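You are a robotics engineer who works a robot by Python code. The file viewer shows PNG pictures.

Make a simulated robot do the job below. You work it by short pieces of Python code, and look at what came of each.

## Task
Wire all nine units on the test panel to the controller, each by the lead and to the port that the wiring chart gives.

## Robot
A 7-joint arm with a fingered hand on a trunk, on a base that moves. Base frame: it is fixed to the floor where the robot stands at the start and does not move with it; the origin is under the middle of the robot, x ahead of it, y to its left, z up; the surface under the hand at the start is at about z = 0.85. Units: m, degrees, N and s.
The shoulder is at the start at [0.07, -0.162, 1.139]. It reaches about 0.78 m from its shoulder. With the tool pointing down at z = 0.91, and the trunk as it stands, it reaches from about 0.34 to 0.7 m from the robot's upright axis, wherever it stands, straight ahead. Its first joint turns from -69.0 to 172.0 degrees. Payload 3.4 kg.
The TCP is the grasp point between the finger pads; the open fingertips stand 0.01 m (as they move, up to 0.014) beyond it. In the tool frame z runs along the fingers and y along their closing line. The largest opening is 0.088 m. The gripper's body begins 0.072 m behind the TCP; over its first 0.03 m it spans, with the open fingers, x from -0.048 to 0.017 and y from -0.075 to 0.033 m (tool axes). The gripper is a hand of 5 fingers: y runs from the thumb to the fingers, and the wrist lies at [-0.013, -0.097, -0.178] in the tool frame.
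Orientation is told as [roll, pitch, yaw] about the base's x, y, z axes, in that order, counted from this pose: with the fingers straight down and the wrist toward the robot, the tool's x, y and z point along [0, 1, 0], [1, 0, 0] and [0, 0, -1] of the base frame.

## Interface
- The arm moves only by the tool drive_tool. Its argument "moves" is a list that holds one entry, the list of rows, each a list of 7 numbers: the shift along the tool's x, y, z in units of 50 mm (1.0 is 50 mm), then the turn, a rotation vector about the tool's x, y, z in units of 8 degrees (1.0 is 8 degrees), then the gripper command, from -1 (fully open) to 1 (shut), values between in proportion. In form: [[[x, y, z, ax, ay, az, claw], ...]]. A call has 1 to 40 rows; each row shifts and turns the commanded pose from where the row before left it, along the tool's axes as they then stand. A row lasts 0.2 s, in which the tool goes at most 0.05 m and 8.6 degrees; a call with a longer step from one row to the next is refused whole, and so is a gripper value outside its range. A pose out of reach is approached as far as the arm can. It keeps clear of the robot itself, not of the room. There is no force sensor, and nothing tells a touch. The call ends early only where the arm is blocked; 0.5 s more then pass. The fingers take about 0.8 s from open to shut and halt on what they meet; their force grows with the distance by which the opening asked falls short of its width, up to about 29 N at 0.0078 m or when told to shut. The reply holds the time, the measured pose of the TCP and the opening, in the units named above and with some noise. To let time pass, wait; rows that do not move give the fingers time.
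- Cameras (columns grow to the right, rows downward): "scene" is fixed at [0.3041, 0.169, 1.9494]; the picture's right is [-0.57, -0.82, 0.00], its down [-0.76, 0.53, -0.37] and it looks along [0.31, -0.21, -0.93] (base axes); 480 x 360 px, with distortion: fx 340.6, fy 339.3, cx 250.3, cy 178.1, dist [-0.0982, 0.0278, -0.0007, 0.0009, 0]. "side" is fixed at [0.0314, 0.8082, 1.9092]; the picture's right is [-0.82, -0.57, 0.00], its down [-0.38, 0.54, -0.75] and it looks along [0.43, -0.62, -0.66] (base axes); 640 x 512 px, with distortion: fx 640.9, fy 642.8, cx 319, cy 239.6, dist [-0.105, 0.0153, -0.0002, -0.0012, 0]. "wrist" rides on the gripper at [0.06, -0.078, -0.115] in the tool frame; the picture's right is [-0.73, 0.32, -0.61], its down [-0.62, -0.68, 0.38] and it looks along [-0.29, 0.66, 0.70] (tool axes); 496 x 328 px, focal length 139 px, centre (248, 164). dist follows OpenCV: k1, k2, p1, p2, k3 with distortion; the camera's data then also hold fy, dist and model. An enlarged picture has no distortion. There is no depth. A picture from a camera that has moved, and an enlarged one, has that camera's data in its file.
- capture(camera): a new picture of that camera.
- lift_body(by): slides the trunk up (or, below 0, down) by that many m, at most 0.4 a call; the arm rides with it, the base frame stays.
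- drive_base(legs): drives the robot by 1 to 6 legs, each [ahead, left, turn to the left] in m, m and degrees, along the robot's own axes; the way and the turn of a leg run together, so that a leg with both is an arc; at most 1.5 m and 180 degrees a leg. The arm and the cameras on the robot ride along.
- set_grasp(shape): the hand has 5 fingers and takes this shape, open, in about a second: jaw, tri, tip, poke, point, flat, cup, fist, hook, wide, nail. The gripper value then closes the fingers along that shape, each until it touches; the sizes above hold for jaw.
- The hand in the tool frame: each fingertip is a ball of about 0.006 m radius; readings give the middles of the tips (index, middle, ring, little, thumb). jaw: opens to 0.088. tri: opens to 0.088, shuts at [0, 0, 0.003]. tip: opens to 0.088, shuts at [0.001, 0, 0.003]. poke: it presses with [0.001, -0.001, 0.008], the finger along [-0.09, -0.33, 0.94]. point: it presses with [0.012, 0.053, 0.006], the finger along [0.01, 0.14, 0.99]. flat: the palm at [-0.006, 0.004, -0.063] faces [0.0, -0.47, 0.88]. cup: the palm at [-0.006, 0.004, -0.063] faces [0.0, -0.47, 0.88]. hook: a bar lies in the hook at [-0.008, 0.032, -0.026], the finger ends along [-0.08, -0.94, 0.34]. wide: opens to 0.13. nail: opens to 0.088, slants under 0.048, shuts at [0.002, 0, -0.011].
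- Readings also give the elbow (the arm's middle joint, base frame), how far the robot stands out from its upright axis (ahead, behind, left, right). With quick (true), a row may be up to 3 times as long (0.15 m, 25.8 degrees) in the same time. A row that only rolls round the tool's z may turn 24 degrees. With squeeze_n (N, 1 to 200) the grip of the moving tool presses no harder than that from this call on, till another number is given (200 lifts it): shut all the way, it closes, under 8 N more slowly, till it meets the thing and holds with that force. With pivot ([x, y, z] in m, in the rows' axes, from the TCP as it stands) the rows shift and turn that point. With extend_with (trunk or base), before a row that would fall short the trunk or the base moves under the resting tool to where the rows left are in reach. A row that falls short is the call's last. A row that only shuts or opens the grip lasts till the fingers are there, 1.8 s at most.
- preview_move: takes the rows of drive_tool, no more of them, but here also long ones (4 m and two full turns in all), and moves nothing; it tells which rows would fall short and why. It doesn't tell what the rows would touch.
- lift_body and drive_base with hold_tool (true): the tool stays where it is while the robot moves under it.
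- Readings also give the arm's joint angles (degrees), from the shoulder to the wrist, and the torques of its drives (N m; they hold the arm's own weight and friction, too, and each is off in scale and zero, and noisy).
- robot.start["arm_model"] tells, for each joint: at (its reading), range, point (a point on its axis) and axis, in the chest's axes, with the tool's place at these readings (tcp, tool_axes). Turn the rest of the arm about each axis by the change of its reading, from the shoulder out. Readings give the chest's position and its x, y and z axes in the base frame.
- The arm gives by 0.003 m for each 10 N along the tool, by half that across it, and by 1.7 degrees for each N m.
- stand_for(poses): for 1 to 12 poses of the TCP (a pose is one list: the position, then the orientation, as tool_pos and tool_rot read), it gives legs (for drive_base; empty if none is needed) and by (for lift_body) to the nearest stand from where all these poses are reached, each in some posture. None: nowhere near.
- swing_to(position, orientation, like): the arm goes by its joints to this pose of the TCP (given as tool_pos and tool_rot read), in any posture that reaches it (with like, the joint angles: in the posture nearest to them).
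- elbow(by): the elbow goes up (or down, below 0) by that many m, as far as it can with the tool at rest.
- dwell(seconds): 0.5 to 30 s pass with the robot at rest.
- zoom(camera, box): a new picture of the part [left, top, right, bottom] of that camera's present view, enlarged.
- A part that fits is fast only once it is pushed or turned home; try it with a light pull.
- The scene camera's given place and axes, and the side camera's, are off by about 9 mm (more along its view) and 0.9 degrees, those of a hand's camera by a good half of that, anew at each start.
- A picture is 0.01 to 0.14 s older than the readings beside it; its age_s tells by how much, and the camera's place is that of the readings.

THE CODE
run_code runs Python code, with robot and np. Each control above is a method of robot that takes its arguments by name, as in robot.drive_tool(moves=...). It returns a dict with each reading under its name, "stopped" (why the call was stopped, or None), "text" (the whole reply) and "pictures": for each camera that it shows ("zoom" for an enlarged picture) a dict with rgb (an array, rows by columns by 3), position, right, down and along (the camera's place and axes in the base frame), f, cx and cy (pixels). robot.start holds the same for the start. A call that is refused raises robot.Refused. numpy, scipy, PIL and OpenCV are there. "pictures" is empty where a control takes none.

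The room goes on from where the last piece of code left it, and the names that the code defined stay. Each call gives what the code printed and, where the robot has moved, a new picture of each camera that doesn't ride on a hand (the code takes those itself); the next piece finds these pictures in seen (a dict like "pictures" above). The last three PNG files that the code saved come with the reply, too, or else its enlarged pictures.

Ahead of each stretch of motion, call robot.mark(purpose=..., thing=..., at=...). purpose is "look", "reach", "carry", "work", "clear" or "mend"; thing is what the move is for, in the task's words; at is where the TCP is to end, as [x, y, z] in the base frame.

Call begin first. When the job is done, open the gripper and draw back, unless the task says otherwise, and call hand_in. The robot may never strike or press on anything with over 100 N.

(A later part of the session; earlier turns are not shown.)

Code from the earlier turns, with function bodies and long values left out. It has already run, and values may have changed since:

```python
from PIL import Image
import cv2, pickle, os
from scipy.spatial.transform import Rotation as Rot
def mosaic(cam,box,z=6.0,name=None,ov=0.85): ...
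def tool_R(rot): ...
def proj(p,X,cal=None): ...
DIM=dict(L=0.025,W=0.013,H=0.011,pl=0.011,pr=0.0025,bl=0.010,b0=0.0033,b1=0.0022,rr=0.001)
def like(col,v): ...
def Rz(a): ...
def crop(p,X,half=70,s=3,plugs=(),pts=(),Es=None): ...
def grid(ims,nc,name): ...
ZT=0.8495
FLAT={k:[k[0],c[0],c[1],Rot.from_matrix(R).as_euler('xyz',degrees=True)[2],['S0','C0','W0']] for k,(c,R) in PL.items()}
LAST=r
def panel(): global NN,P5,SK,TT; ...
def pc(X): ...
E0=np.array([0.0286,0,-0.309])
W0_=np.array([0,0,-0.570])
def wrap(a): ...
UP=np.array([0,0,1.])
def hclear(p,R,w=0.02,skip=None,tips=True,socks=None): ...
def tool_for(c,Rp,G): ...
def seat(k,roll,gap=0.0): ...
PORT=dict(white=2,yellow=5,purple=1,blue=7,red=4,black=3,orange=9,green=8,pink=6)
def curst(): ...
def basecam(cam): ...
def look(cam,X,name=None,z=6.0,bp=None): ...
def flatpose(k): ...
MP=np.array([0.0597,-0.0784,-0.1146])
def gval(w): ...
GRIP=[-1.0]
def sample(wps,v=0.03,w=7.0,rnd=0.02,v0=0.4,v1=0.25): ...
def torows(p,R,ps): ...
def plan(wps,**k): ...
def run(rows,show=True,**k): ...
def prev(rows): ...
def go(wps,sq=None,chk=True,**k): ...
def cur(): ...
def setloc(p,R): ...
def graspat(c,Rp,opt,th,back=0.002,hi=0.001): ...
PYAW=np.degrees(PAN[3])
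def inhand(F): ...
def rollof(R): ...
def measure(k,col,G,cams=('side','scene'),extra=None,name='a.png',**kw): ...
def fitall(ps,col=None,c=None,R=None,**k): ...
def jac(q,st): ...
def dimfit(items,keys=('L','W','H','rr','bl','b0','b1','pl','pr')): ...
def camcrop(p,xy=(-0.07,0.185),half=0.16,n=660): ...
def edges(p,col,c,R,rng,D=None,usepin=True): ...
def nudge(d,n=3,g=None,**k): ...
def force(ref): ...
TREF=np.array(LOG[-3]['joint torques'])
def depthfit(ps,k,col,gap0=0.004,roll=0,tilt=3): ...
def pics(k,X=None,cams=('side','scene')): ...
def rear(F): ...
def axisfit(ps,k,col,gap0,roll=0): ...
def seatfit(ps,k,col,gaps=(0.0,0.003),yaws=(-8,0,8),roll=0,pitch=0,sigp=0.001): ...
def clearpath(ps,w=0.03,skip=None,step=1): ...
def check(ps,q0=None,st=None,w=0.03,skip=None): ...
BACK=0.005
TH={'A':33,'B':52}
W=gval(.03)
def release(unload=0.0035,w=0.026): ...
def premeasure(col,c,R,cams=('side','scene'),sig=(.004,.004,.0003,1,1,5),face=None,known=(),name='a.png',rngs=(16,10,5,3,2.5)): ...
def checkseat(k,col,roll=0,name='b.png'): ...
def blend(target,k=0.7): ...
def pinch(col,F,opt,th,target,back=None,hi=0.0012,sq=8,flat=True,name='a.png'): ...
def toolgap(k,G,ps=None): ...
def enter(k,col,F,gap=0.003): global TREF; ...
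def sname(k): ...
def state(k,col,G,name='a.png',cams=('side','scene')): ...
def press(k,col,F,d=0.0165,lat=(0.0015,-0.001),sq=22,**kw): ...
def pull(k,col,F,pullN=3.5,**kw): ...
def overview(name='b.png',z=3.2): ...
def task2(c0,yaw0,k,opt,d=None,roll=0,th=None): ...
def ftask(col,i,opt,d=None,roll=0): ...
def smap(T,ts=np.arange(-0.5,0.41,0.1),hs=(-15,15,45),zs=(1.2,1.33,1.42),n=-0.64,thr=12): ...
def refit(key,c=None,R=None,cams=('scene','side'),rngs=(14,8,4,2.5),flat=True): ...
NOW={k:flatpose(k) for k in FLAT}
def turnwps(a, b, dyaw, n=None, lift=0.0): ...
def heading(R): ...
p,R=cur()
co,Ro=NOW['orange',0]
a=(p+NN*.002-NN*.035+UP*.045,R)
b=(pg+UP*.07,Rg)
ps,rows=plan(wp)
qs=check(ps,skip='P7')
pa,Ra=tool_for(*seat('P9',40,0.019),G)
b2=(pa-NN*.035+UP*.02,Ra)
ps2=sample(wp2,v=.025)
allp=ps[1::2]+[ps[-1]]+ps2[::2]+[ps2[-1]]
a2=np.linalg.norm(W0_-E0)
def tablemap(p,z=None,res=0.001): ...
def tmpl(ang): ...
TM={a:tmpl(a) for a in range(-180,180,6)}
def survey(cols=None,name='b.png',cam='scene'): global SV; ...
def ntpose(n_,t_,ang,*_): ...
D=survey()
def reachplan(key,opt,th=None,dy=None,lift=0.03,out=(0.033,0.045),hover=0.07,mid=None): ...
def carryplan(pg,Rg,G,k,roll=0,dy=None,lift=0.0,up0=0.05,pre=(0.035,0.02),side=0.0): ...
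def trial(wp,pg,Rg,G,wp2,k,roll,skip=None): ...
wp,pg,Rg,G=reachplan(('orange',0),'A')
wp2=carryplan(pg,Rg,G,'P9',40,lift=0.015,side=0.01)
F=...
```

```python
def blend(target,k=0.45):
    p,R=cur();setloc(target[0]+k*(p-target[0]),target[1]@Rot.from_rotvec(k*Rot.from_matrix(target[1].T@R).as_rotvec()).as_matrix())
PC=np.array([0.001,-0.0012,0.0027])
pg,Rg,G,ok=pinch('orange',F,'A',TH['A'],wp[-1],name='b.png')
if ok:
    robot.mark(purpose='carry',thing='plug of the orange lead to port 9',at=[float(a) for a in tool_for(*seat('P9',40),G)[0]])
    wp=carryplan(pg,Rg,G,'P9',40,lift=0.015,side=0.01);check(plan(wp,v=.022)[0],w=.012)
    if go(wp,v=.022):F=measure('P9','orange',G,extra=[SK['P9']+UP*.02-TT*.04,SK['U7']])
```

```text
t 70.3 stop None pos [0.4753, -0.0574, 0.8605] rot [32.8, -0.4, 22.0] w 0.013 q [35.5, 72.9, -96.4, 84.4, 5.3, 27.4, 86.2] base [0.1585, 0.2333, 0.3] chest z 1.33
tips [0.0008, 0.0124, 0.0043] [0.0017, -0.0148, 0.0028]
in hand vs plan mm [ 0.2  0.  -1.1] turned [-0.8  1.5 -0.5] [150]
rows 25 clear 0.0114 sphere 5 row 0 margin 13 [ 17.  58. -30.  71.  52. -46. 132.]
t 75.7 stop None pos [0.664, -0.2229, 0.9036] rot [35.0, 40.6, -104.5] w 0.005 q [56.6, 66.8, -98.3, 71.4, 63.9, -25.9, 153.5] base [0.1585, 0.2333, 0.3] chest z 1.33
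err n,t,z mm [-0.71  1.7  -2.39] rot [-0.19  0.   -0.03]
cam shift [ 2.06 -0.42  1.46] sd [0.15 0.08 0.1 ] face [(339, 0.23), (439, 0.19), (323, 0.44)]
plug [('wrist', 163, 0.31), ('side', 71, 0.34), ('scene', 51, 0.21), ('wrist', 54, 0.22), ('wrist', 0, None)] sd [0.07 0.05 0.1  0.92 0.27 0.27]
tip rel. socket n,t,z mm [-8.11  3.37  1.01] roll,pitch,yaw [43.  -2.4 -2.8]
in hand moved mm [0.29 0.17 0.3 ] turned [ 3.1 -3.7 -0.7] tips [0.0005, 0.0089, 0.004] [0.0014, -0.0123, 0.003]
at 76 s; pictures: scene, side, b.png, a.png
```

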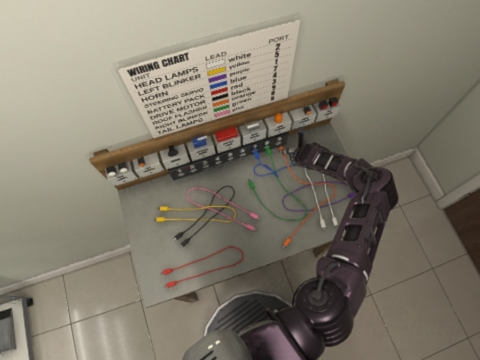

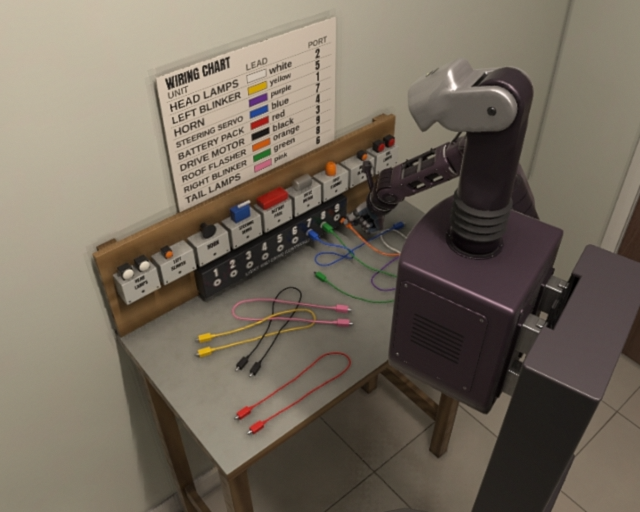

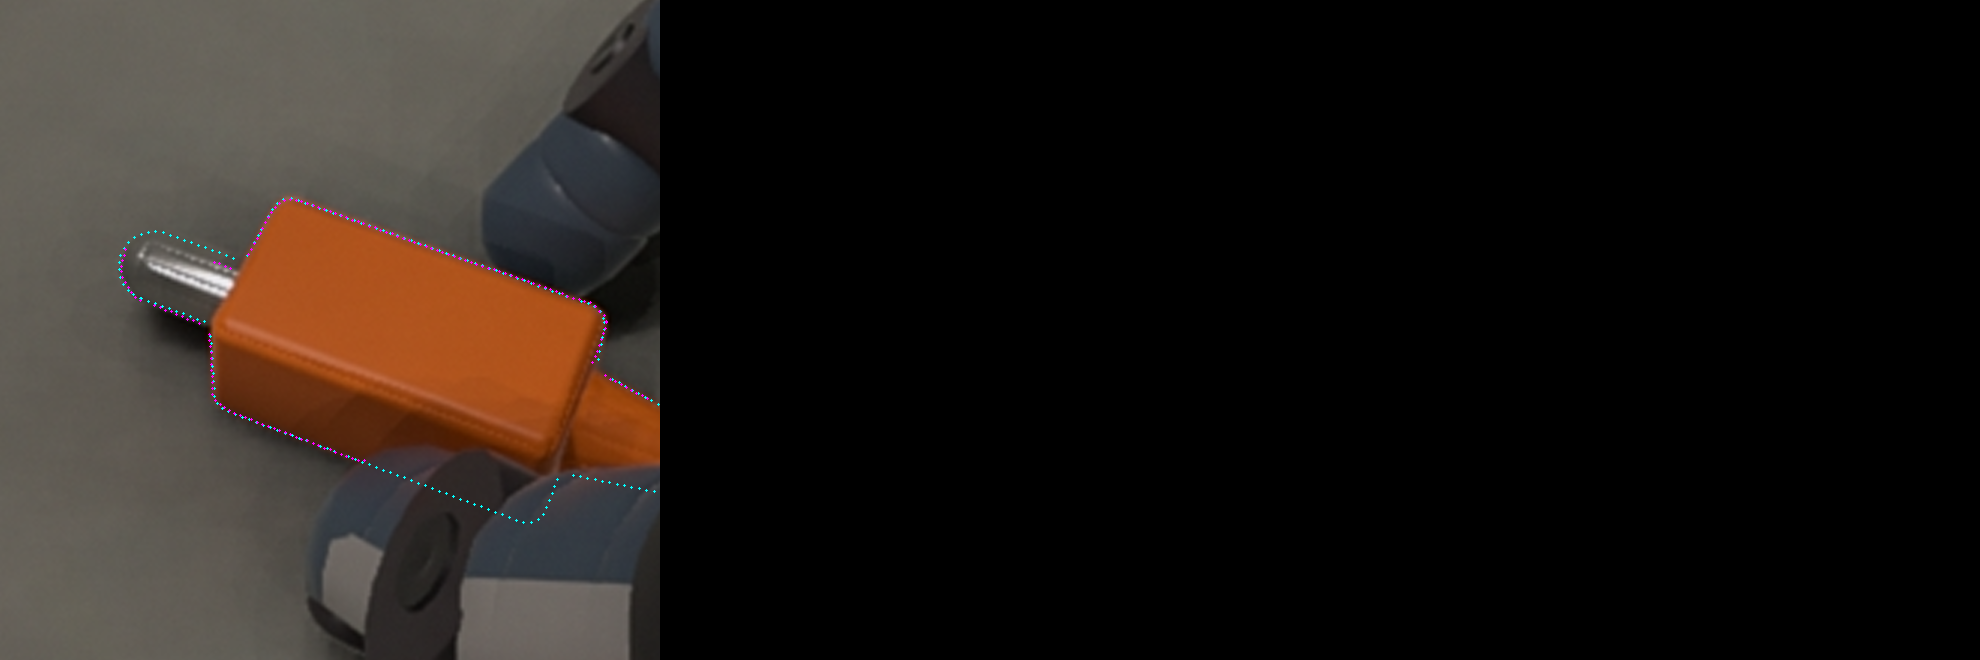

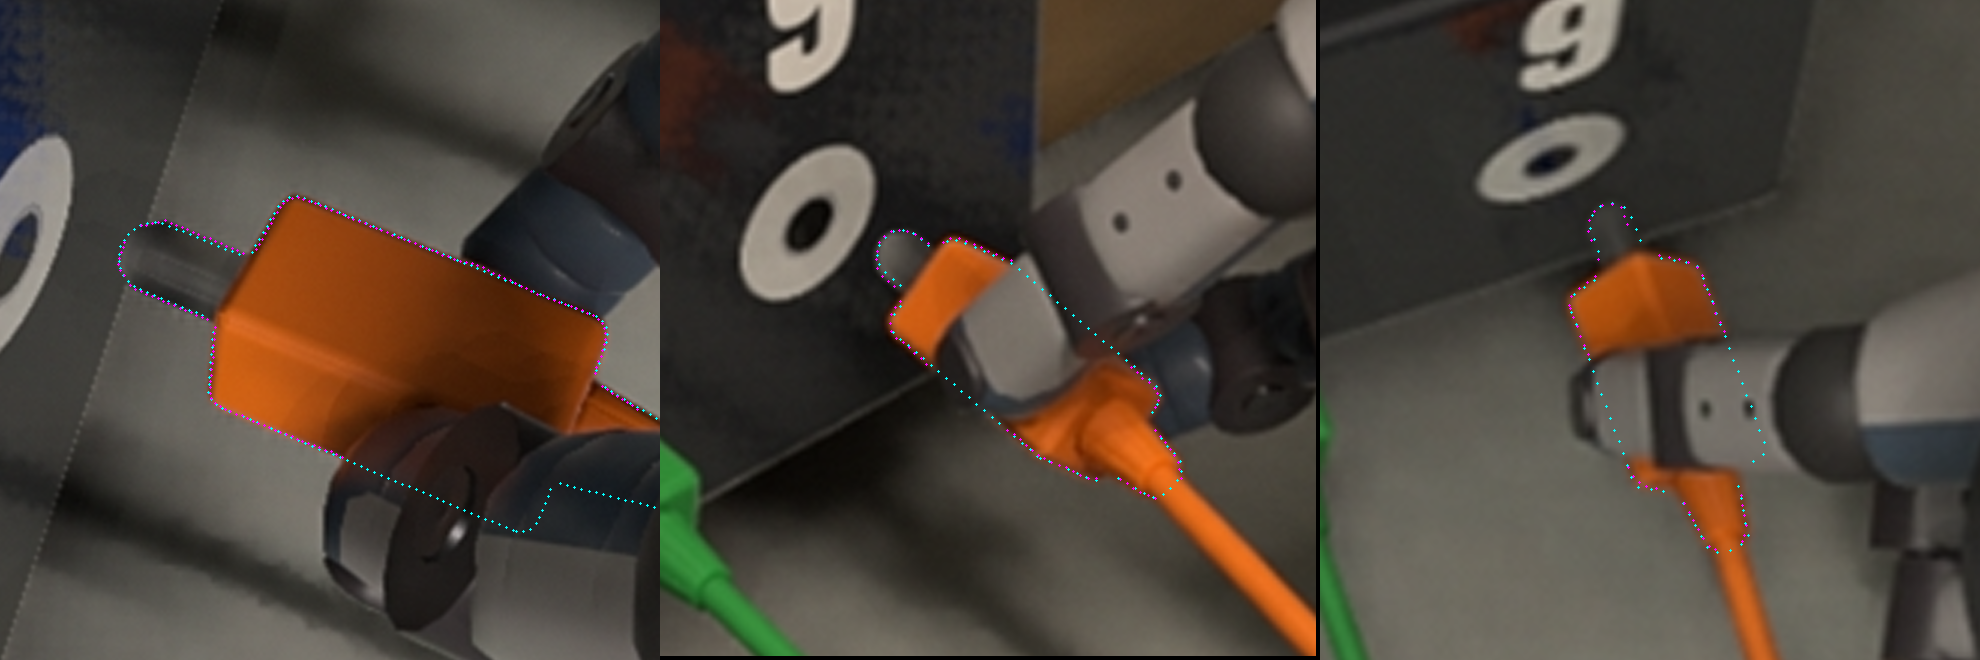

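```python
def align(k,col,F,gap=0.013,**kw):
    setloc(*F['tool']);G=inhand(F);ro=rollof(F['R'])
    robot.mark(purpose='work',thing='plug of the %s lead into %s'%(col,sname(k)),at=[float(a) for a in tool_for(*seat(k,ro),G)[0]])
    ps,rows=plan([tool_for(*seat(k,ro,gap),G)],v=0.004);run(rows);return measure(k,col,G,**kw)
EXA=lambda k:[SK[k]+UP*.02-TT*.04,SK[k]+UP*.05+TT*0.02]
def pics(k,X=None,cams=('side','scene')):
    bp=basecam('wrist');X=SK[k]-NN*.015 if X is None else X;isA=(bp['position']-SK[k])@NN>-0.11
    return [look('wrist',X,z=5,bp=bp)]+[look(cm,X) for cm in cams]+[look('wrist',Y,z=4,bp=bp) for Y in(EXA(k) if isA else (SK[k]-TT*0.1,SK[k]+TT*0.03-UP*.01))]
F=align('P9','orange',F,extra=EXA('P9'))
```

```text
t 76.9 stop None pos [0.6687, -0.2222, 0.9032] rot [31.3, 40.7, -104.1] w 0.006 q [58.4, 65.3, -98.8, 67.8, 74.8, -27.8, 140.7] base [0.1585, 0.2333, 0.3] chest z 1.33
cam shift [ 0.42 -1.11  1.69] sd [0.17 0.1  0.16] face [(354, 0.22), (259, 0.19), (328, 0.27)]
plug [('wrist', 163, 0.28), ('side', 77, 0.36), ('scene', 49, 0.55), ('wrist', 107, 0.24), ('wrist', 119, 0.27)] sd [0.05 0.05 0.09 0.8  0.25 0.24]
tip rel. socket n,t,z mm [-4.24 -0.86  0.62] roll,pitch,yaw [43.1 -1.3  0.8]
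in hand moved mm [-0.29  0.06 -0.31] turned [ 0.1 -0.4  1.8] tips [0.0005, 0.0089, 0.004] [0.0014, -0.0123, 0.003]
at 77 s; pictures: scene, side, a.png
```

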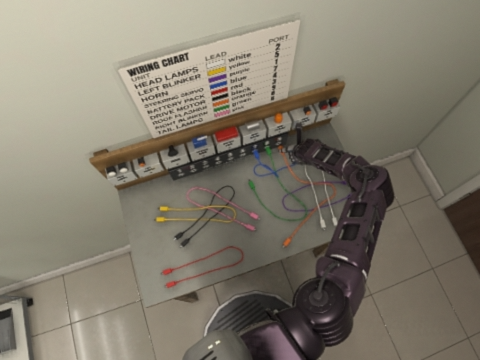

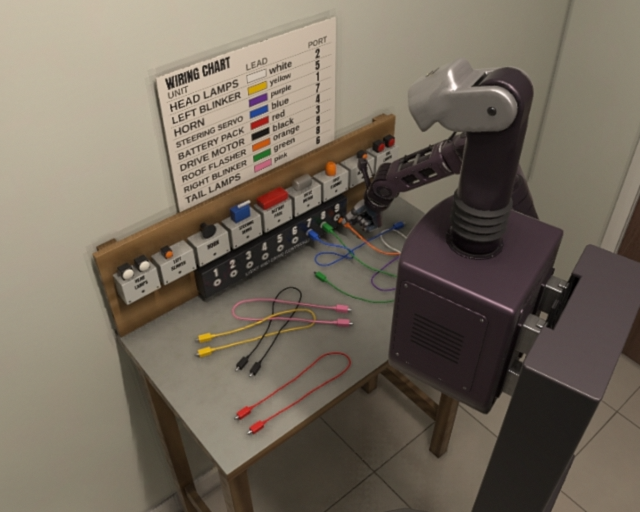

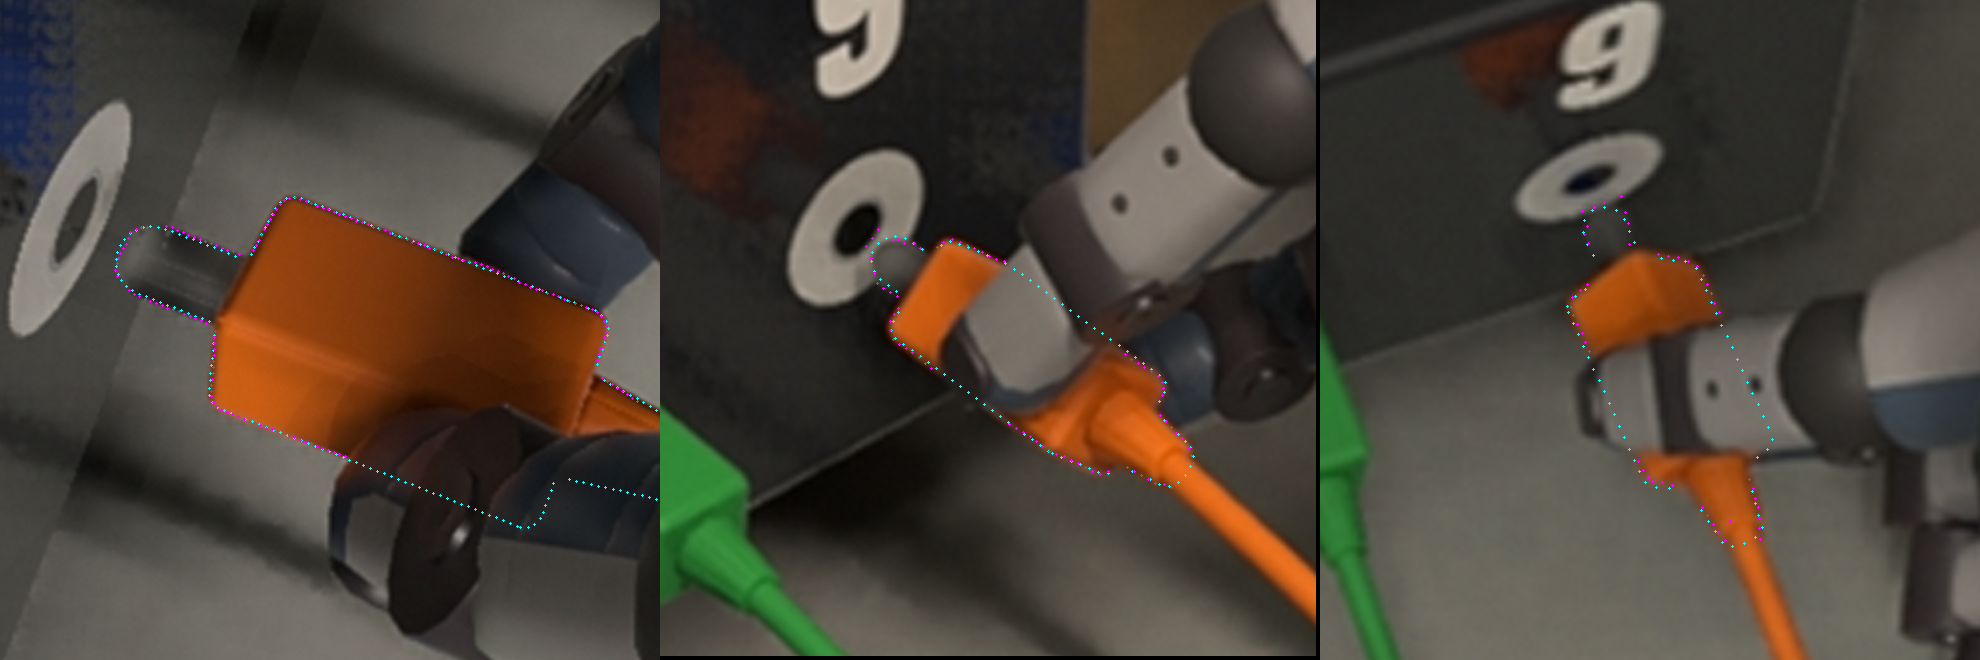

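```python
G,ro=enter('P9','orange',F);F=state('P9','orange',G,name='b.png')
if F['d'][0]>-8.2 and np.abs(F['d'][1:]).max()<1.5:F=press('P9','orange',F,lat=(0,0))
```

```text
t 78.7 stop None pos [0.6766, -0.2249, 0.9044] rot [30.1, 40.9, -105.7] w 0.0063 q [58.6, 63.4, -97.8, 63.7, 80.1, -29.5, 135.5] base [0.1584, 0.2333, 0.3] chest z 1.3296
force [ 3.4 -0.1  0.6] tips [0.0005, 0.0089, 0.004] [-0.0003, -0.0114, 0.0023]
front by hand n,t,z [-4.51  0.6  -0.57]
front by sight [-6.5   0.26  0.41] rpy [41.   0.7  2.8] [117, 63, 38, 39, 93]
t 80.5 stop None pos [0.6855, -0.2295, 0.9041] rot [29.6, 40.7, -105.9] w 0.0047 q [58.3, 60.6, -96.3, 58.1, 84.9, -31.0, 129.3] base [0.1583, 0.2334, 0.3] chest z 1.33
force [18.8 -0.8 -3.1] tips [0.0005, 0.0089, 0.004] [-0.0062, -0.0094, 0.0016]
front by hand n,t,z [ 1.96  2.09 -3.51]
front by sight [-4.21  0.89 -0.4 ] rpy [37.7 -4.2  7.8] [87, 65, 43, 12, 70]
pinch in plug frame [ 3.3 -1.4  1. ]
at 80 s; pictures: scene, side, b.png, a.png
```

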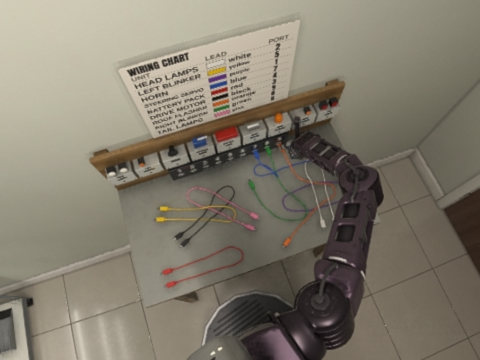

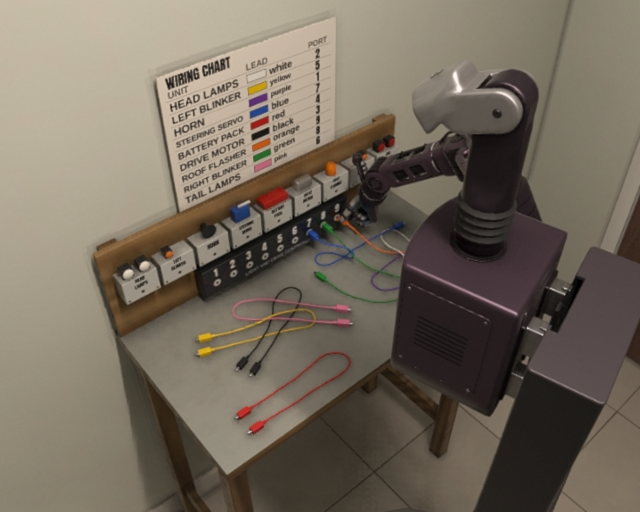

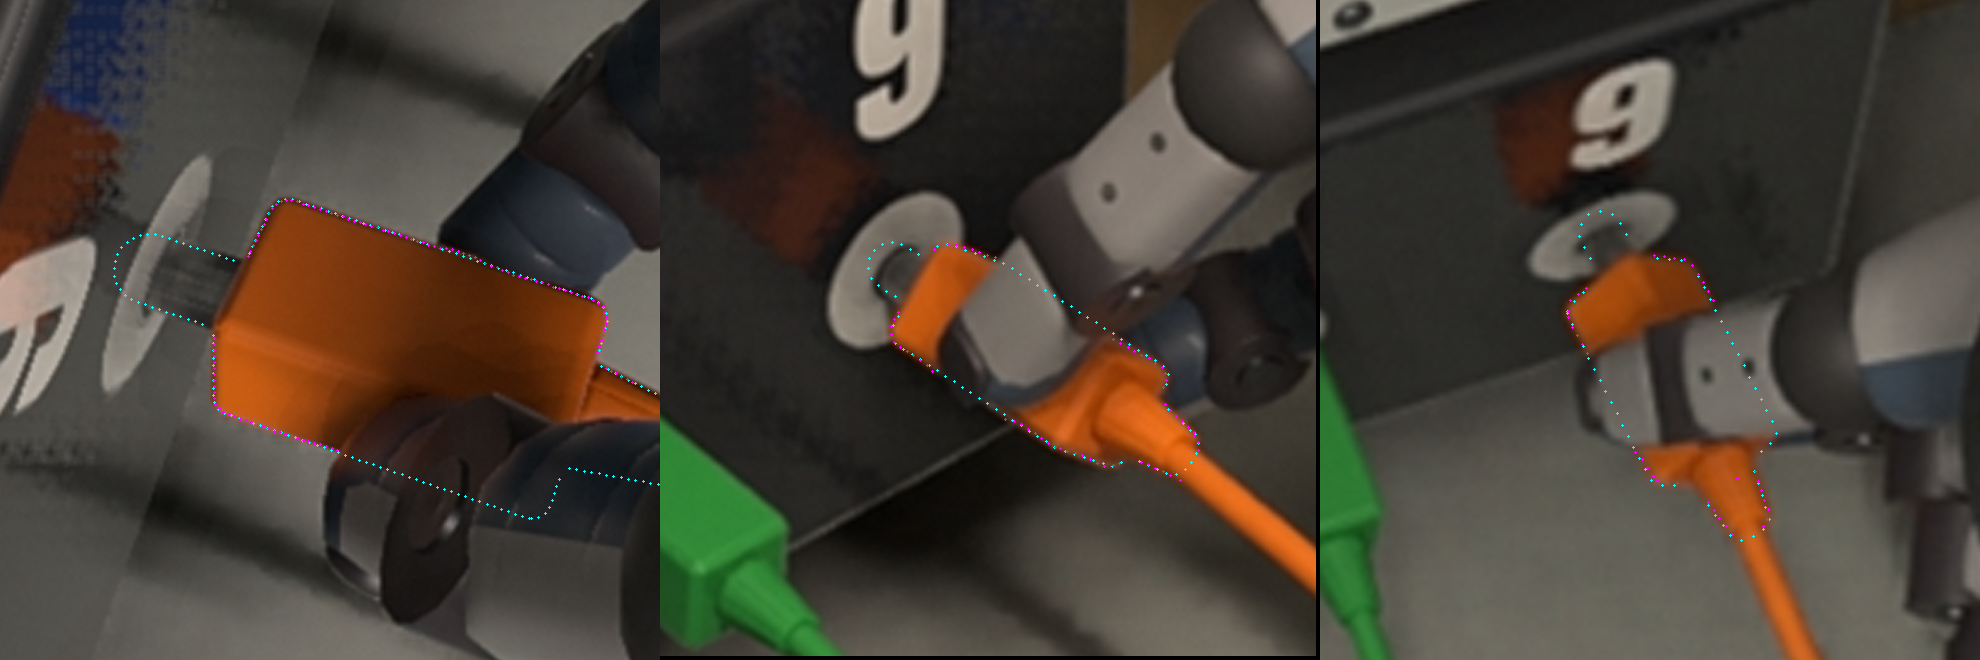

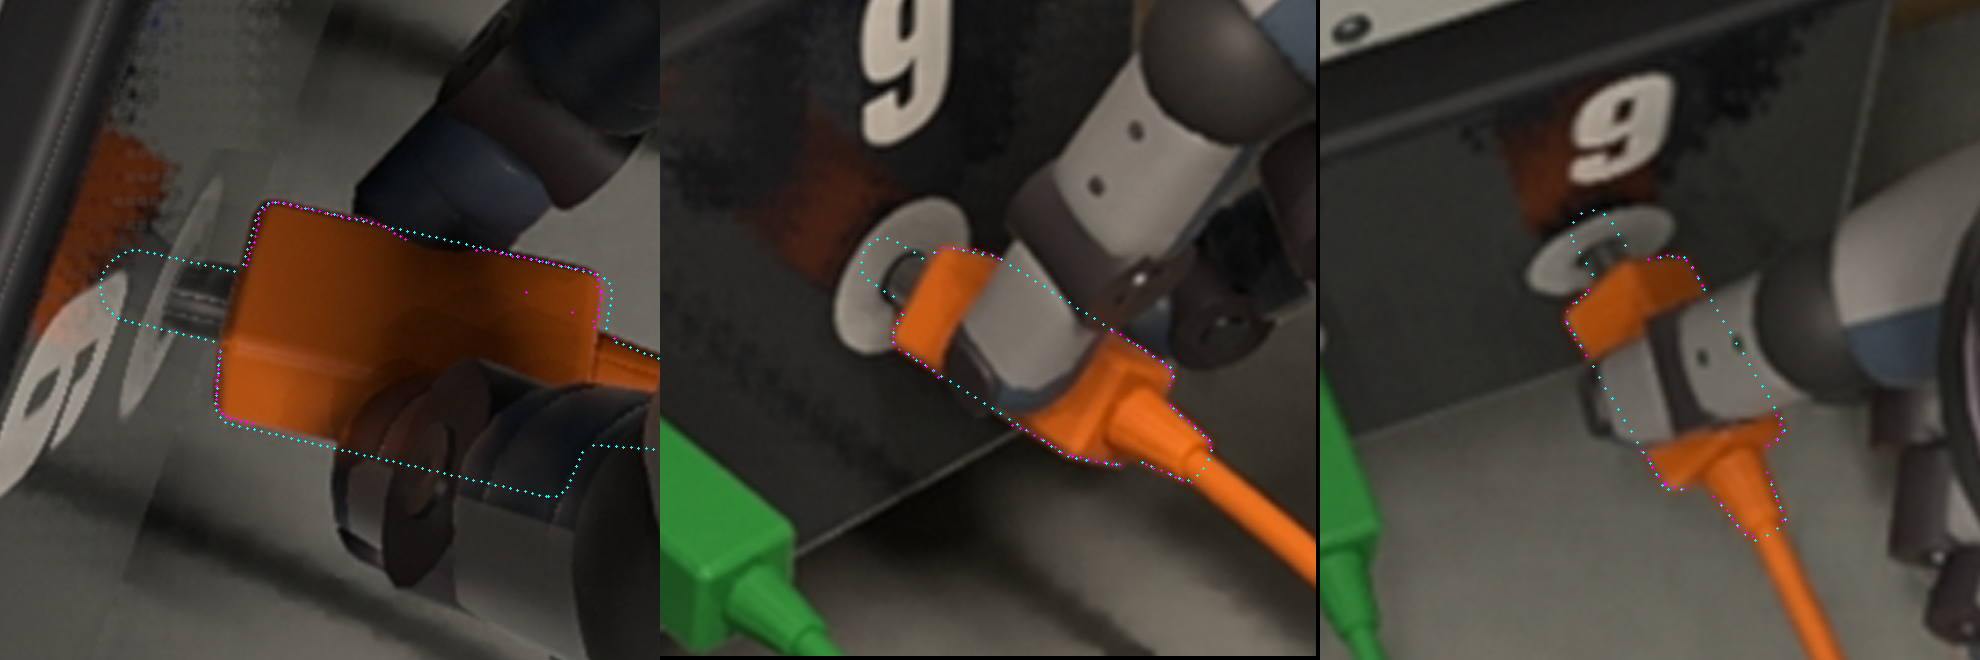

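```python
p,R=F['tool'];print(hclear(p,R,0.008,tips=False),pc(p+R@np.array([.061,-.087,-.129])),pc(p+R@MP))
X=p+R@np.array([.05,-.07,-.10]);a=look('side',X,z=4);b=look('scene',X,z=4);grid([cv2.resize(a['rgb'],None,fx=1.5,fy=1.5),cv2.resize(b['rgb'],None,fx=2,fy=2)],2,'a.png')
J=jac(LAST['joint angles'],curst());dt=np.array(LAST['joint torques'])-TREF;print(dt,(J[:,:3]@NN)*18)
```

```text
(np.float64(0.00878129603029705), np.int64(22)) [-0.0272  0.2085  1.0685] [-0.0212  0.2065  1.0529]
[ 5.96 -2.25  4.18 -1.5  -0.07  2.97  0.24] [ 7.4043 -1.5314  4.8165 -1.7965 -0.2927  2.9261  0.3899]
at 80 s; pictures: a.png
```

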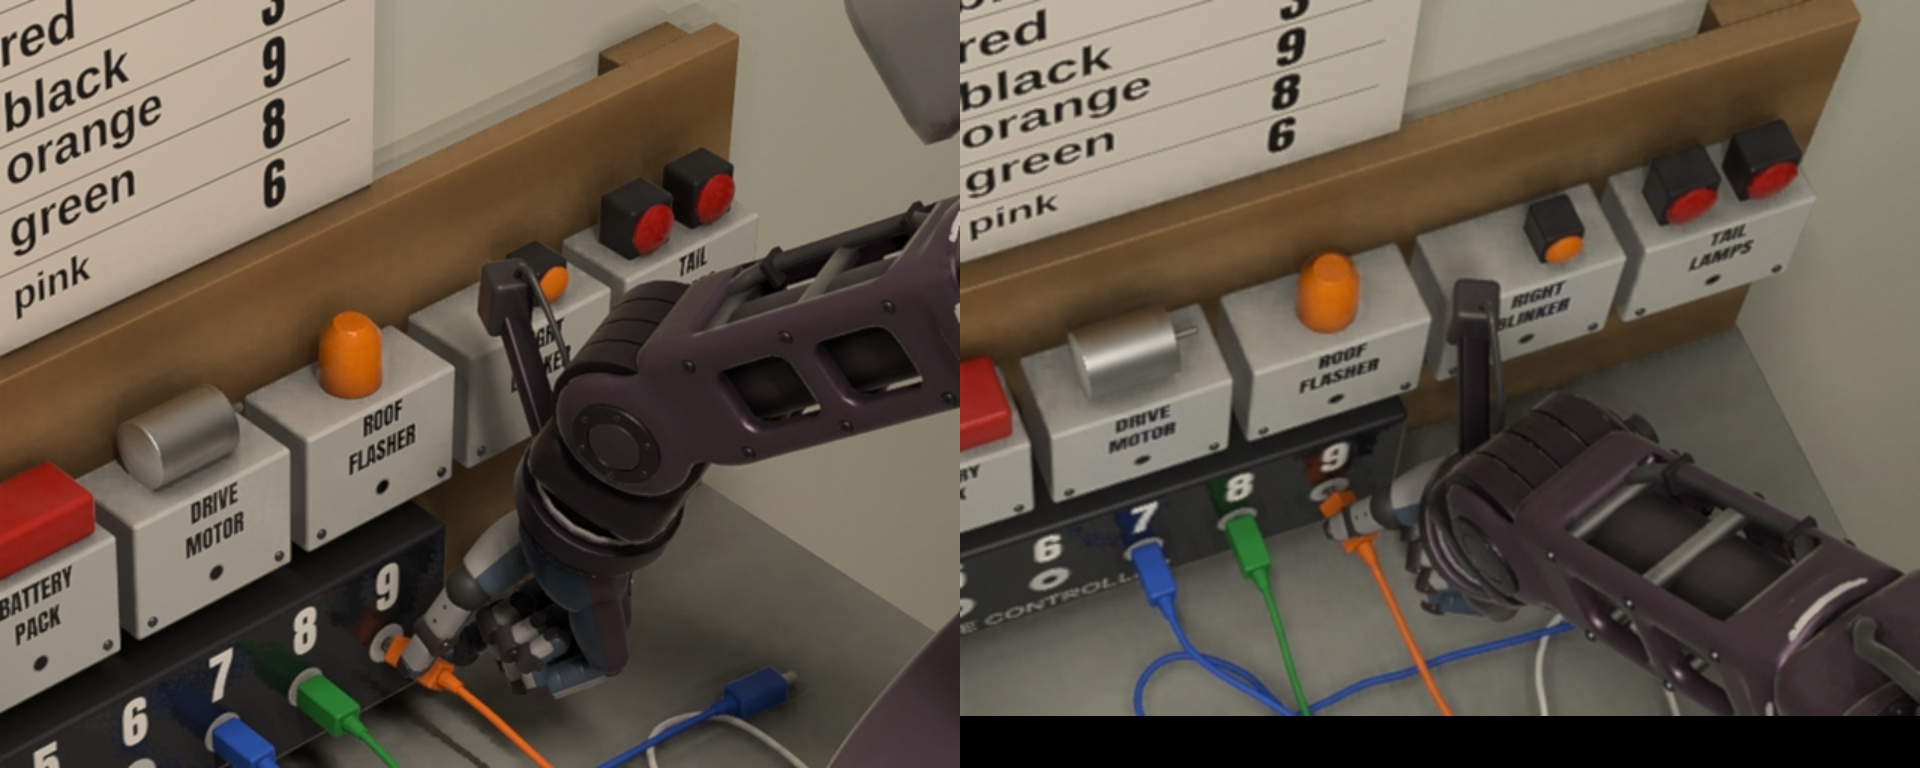

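```python
def repress(k,col,F,d,**kw):
    G=inhand(F);nudge(d,3);f=force(TREF);print('force',f,'tips',LAST['fingertips'][0],LAST['fingertips'][4])
    F2=state(k,col,G,**kw);F2['f']=f;p,R=F2['tool'];print('pinch in plug frame',((p+R@PC-F2['c'])@F2['R']*1e3).round(1));return F2
F=repress('P9','orange',F,NN*.002-TT*.0035+UP*.0022)
```

```text
t 81.4 stop None pos [0.6874, -0.2288, 0.9044] rot [29.2, 40.6, -106.3] w 0.0047 q [58.8, 60.4, -96.4, 58.1, 84.3, -31.6, 130.1] base [0.1585, 0.2333, 0.3] chest z 1.3292
force [19.3 -4.5 -1.8] tips [0.0005, 0.0089, 0.004] [-0.0071, -0.0075, 0.0003]
front by hand n,t,z [-2.27  0.54  3.28]
front by sight [-4.38  0.57 -0.09] rpy [36.2 -5.9  8.3] [77, 64, 44, 9, 64]
pinch in plug frame [5.7 0.5 4. ]
at 81 s; pictures: scene, side, a.png
```

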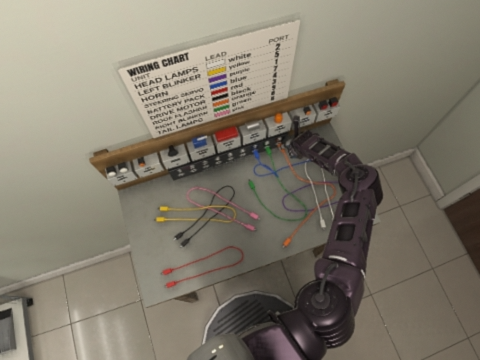

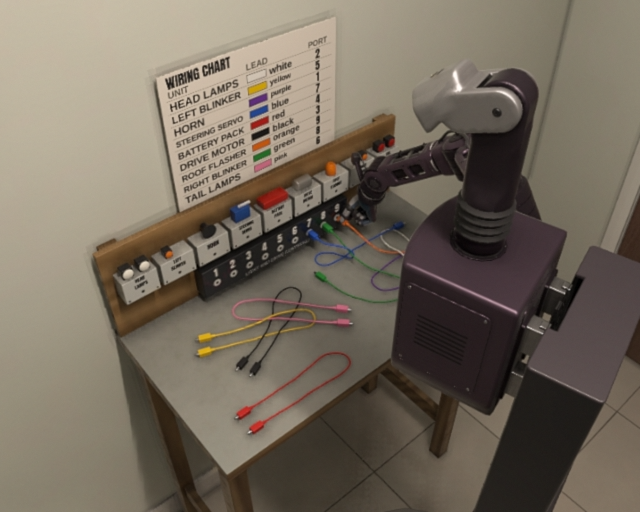

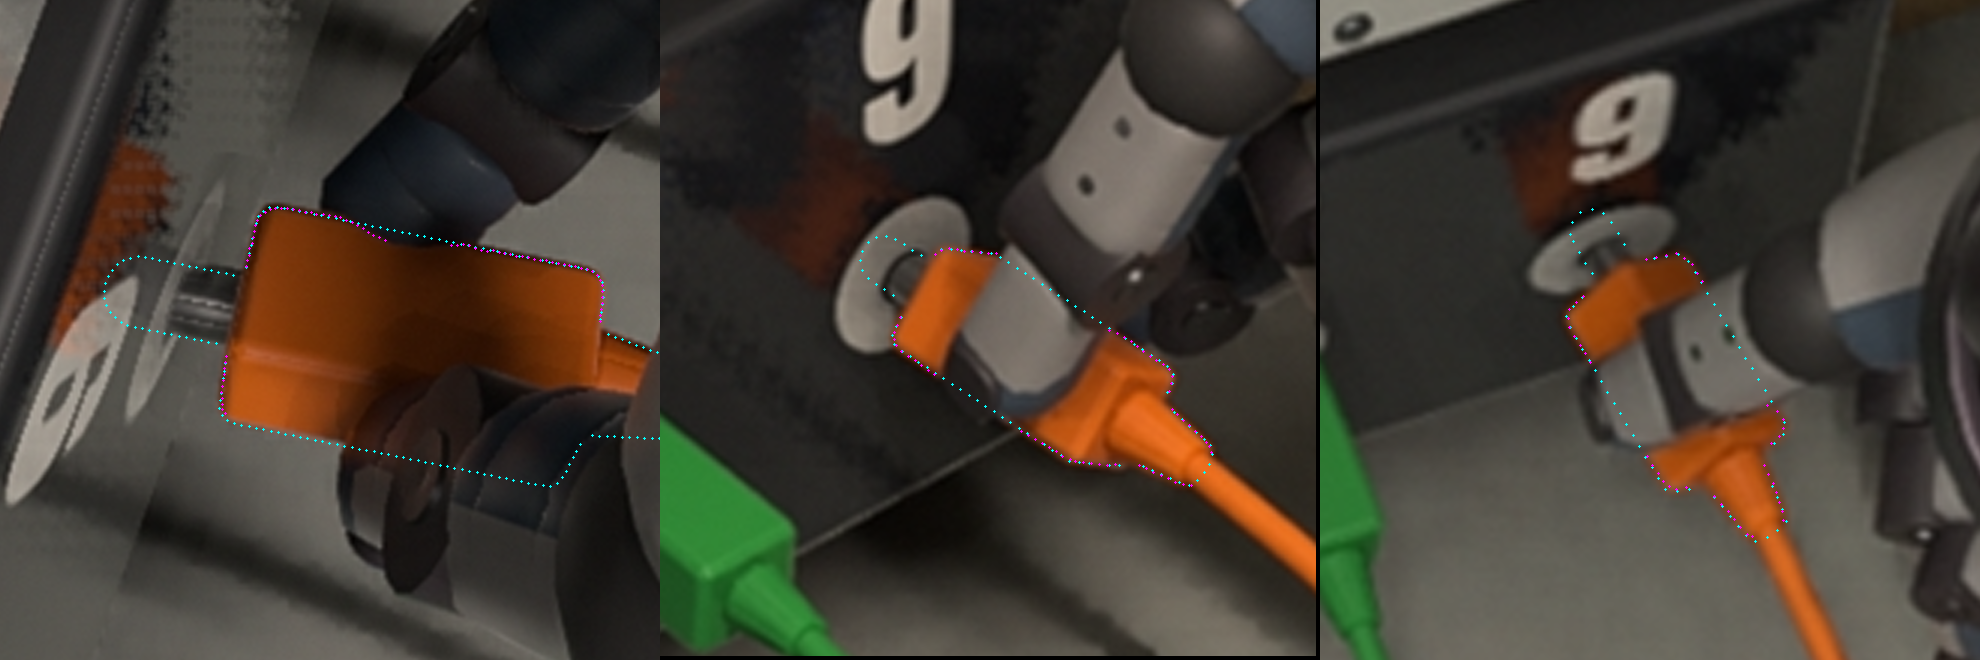

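```python
p,R=F['tool']
cs,Rs_=seat('P9',37,0.0043);pg,Rg,G=graspat(cs,Rs_,'A',54,0.006,0.0);print(hclear(pg,Rg,.026),hclear(pg+NN*.008,Rg,.012),hclear(pg,Rg,.026,tips=False))
ps=sample([(p-NN*.005,R,0),(pg,Rg),(pg+NN*.01,Rg)],v=.01);check(ps);print(prev(torows(p,R,ps)))
nudge(-NN*.0135+TT*.0035-UP*.0022,3,show=False);run([[0,0,0,0,0,0,gval(.026)]]);print(force(TREF))
F=state('P9','orange',(np.array(tool_R(LAST['tool_rot'])).T@(cs-cur()[0]),np.array(tool_R(LAST['tool_rot'])).T@Rs_));p,R=F['tool'];print('pinch in plug frame',((p+R@PC-F['c'])@F['R']*1e3).round(1))
```

```text
(np.float64(0.016907294901687568), np.int64(0)) (np.float64(0.008907294901687606), np.int64(0)) (np.float64(0.0171003596285204), np.int64(5))
rows 7 clear 0.0069 sphere 0 row 6 margin 23 [ 10.  41. -10.  73.  16. -45. 149.]
every row is in reach
t 83.7 stop None pos [0.6856, -0.2257, 0.9043] rot [30.2, 40.8, -105.5] w 0.0248 q [58.2, 62.1, -96.7, 61.6, 81.2, -29.9, 133.7] base [0.1585, 0.2334, 0.3] chest z 1.3304
[-1.8  0.1  2. ]
front by hand n,t,z [-3.92  0.83 -0.71]
front by sight [-4.77  0.08 -0.45] rpy [35.3 -4.5  1.2] [103, 56, 33, 24, 81]
pinch in plug frame [2.  0.9 2.2]
at 84 s; pictures: scene, side, a.png
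```

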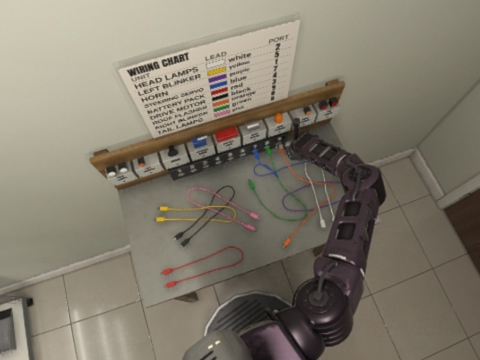

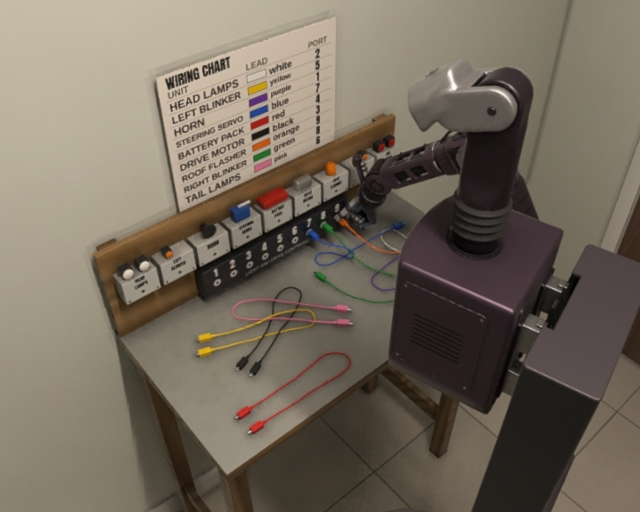

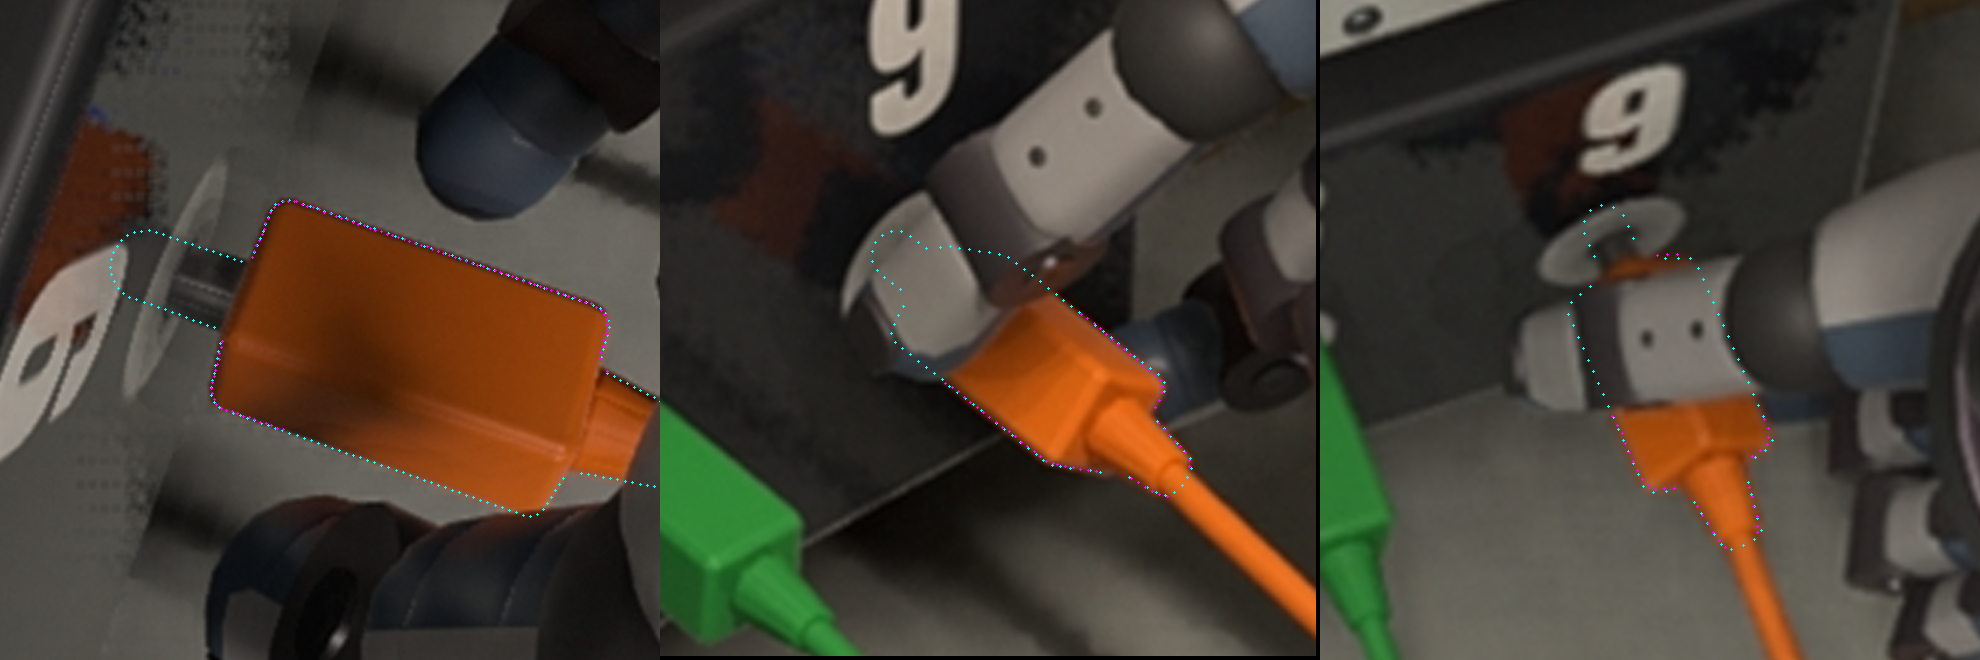

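```python
SHUT=[[0,0,0,0,0,0,1.0]]
def regrip(k,col,opt,th,gap,roll,back=0.006,yaw=0,sq=22,off=(0,0)):
    global TREF
    cs,Rs_=seat(k,roll,gap);pg,Rg,G=graspat(cs+Rs_[:,1]*off[0]+Rs_[:,2]*off[1],Rs_@Rz(yaw),opt,th,back,0.0)
    ps,rows=plan([(pg,Rg)],v=0.008,w=6);run(rows);TREF=np.array(LAST['joint torques'])
    p,R=cur();F=state(k,col,(R.T@(cs-pg),R.T@Rs_),name='b.png');p,R=F['tool'];e=(p+R@PC-cs)@Rs_;print('pinch in plug frame',(e*1e3).round(1));return F,pg,Rg
F,pg,Rg=regrip('P9','orange','A',54,0.0047,35)
```

```text
t 85.4 stop None pos [0.6757, -0.2223, 0.9023] rot [53.7, 34.7, -105.4] w 0.0247 q [12.9, 53.7, -33.0, 77.4, 13.5, -43.6, 172.7] base [0.1585, 0.2333, 0.3] chest z 1.3306
front by hand n,t,z [-6.29  0.97  0.86]
front by sight [-4.83 -0.11 -0.14] rpy [37.2 -4.9  1.3] [131, 48, 38, 39, 94]
pinch in plug frame [-7.5 -0.4  1.2]
at 85 s; pictures: scene, side, b.png
```

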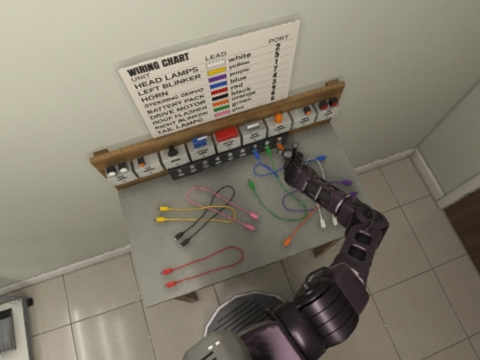

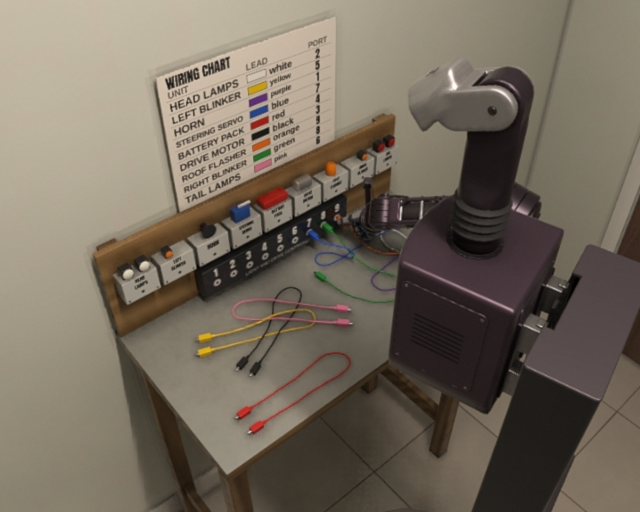

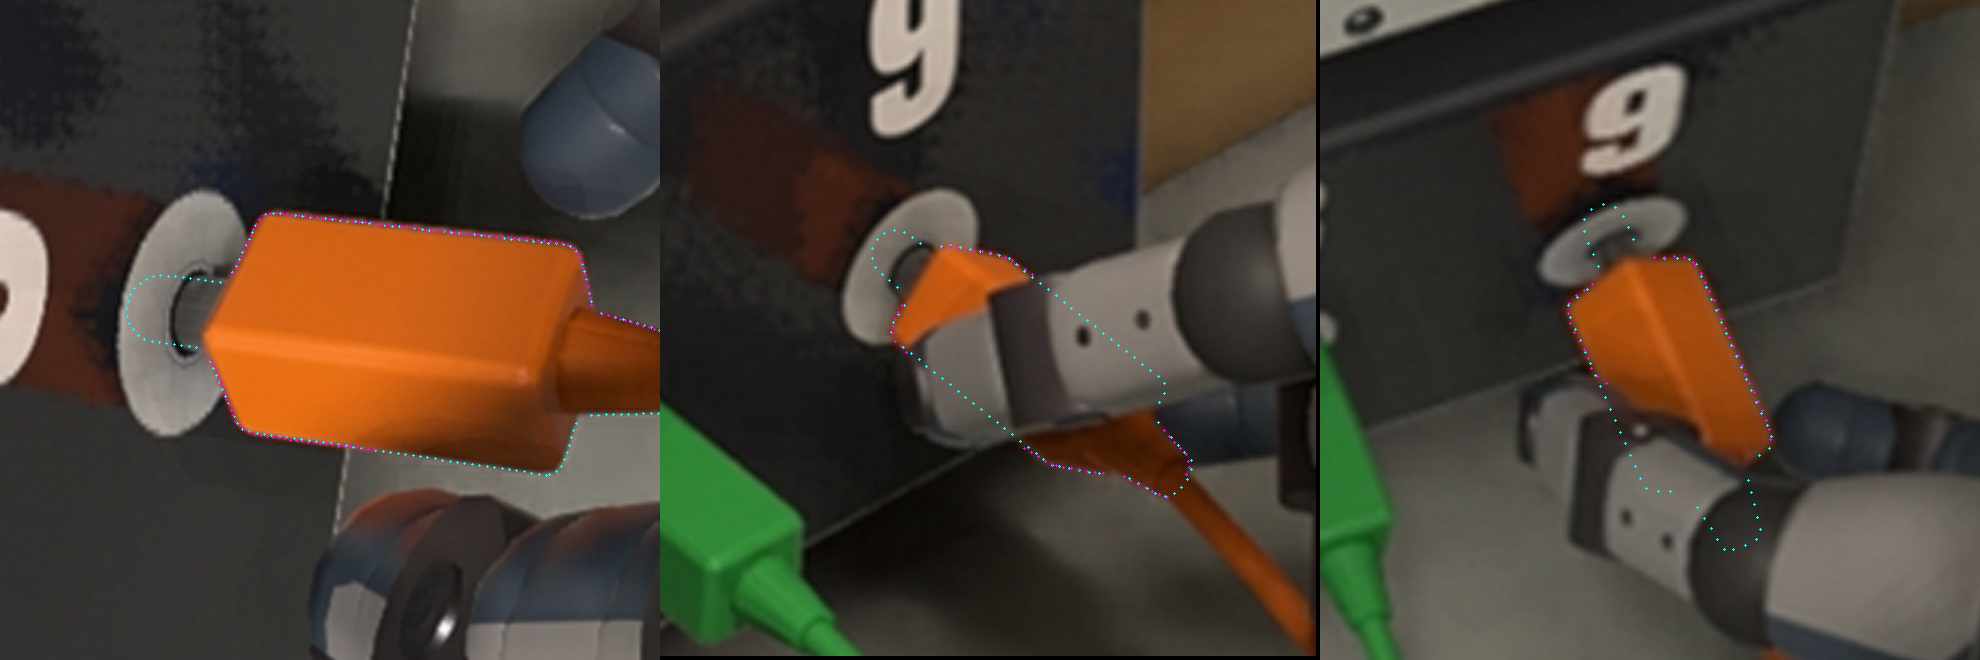

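```python
p,R=cur();Rs_=seat('P9',35)[1];d=R.T@(NN*.001-Rs_[:,2]*.001)/.05;v=R.T@(NN*.0185)/.05
rows=[[*d.tolist(),0,0,0,GRIP[0]]]+SHUT*3+[[*(v/5).tolist(),0,0,0,1.0]]*5;t=prev(rows);print(t)
if t.startswith('every'):
    G=inhand(F);run(rows,squeeze_n=22);f=force(TREF);print(f,LAST['fingertips'][0],LAST['fingertips'][4])
    p,R=cur();cs,Rs_=seat('P9',35,0.001);F=state('P9','orange',(R.T@(cs-p),R.T@Rs_));F['f']=f
```

```text
every row is in reach
t 88.5 stop None pos [0.685, -0.2257, 0.9028] rot [53.3, 34.6, -105.8] w 0.0035 q [12.6, 47.0, -22.4, 72.5, 14.7, -44.2, 159.7] base [0.1583, 0.2334, 0.3] chest z 1.3298
[19.1 -1.2 -3.1] [0.0008, 0.0088, 0.0029] [-0.0086, -0.0095, 0.0012]
front by hand n,t,z [0.43 1.95 2.11]
front by sight [-4.32  0.04 -0.7 ] rpy [ 22.5 -11.4   3.7] [97, 50, 25, 9, 69]
at 89 s; pictures: scene, side, a.png
```

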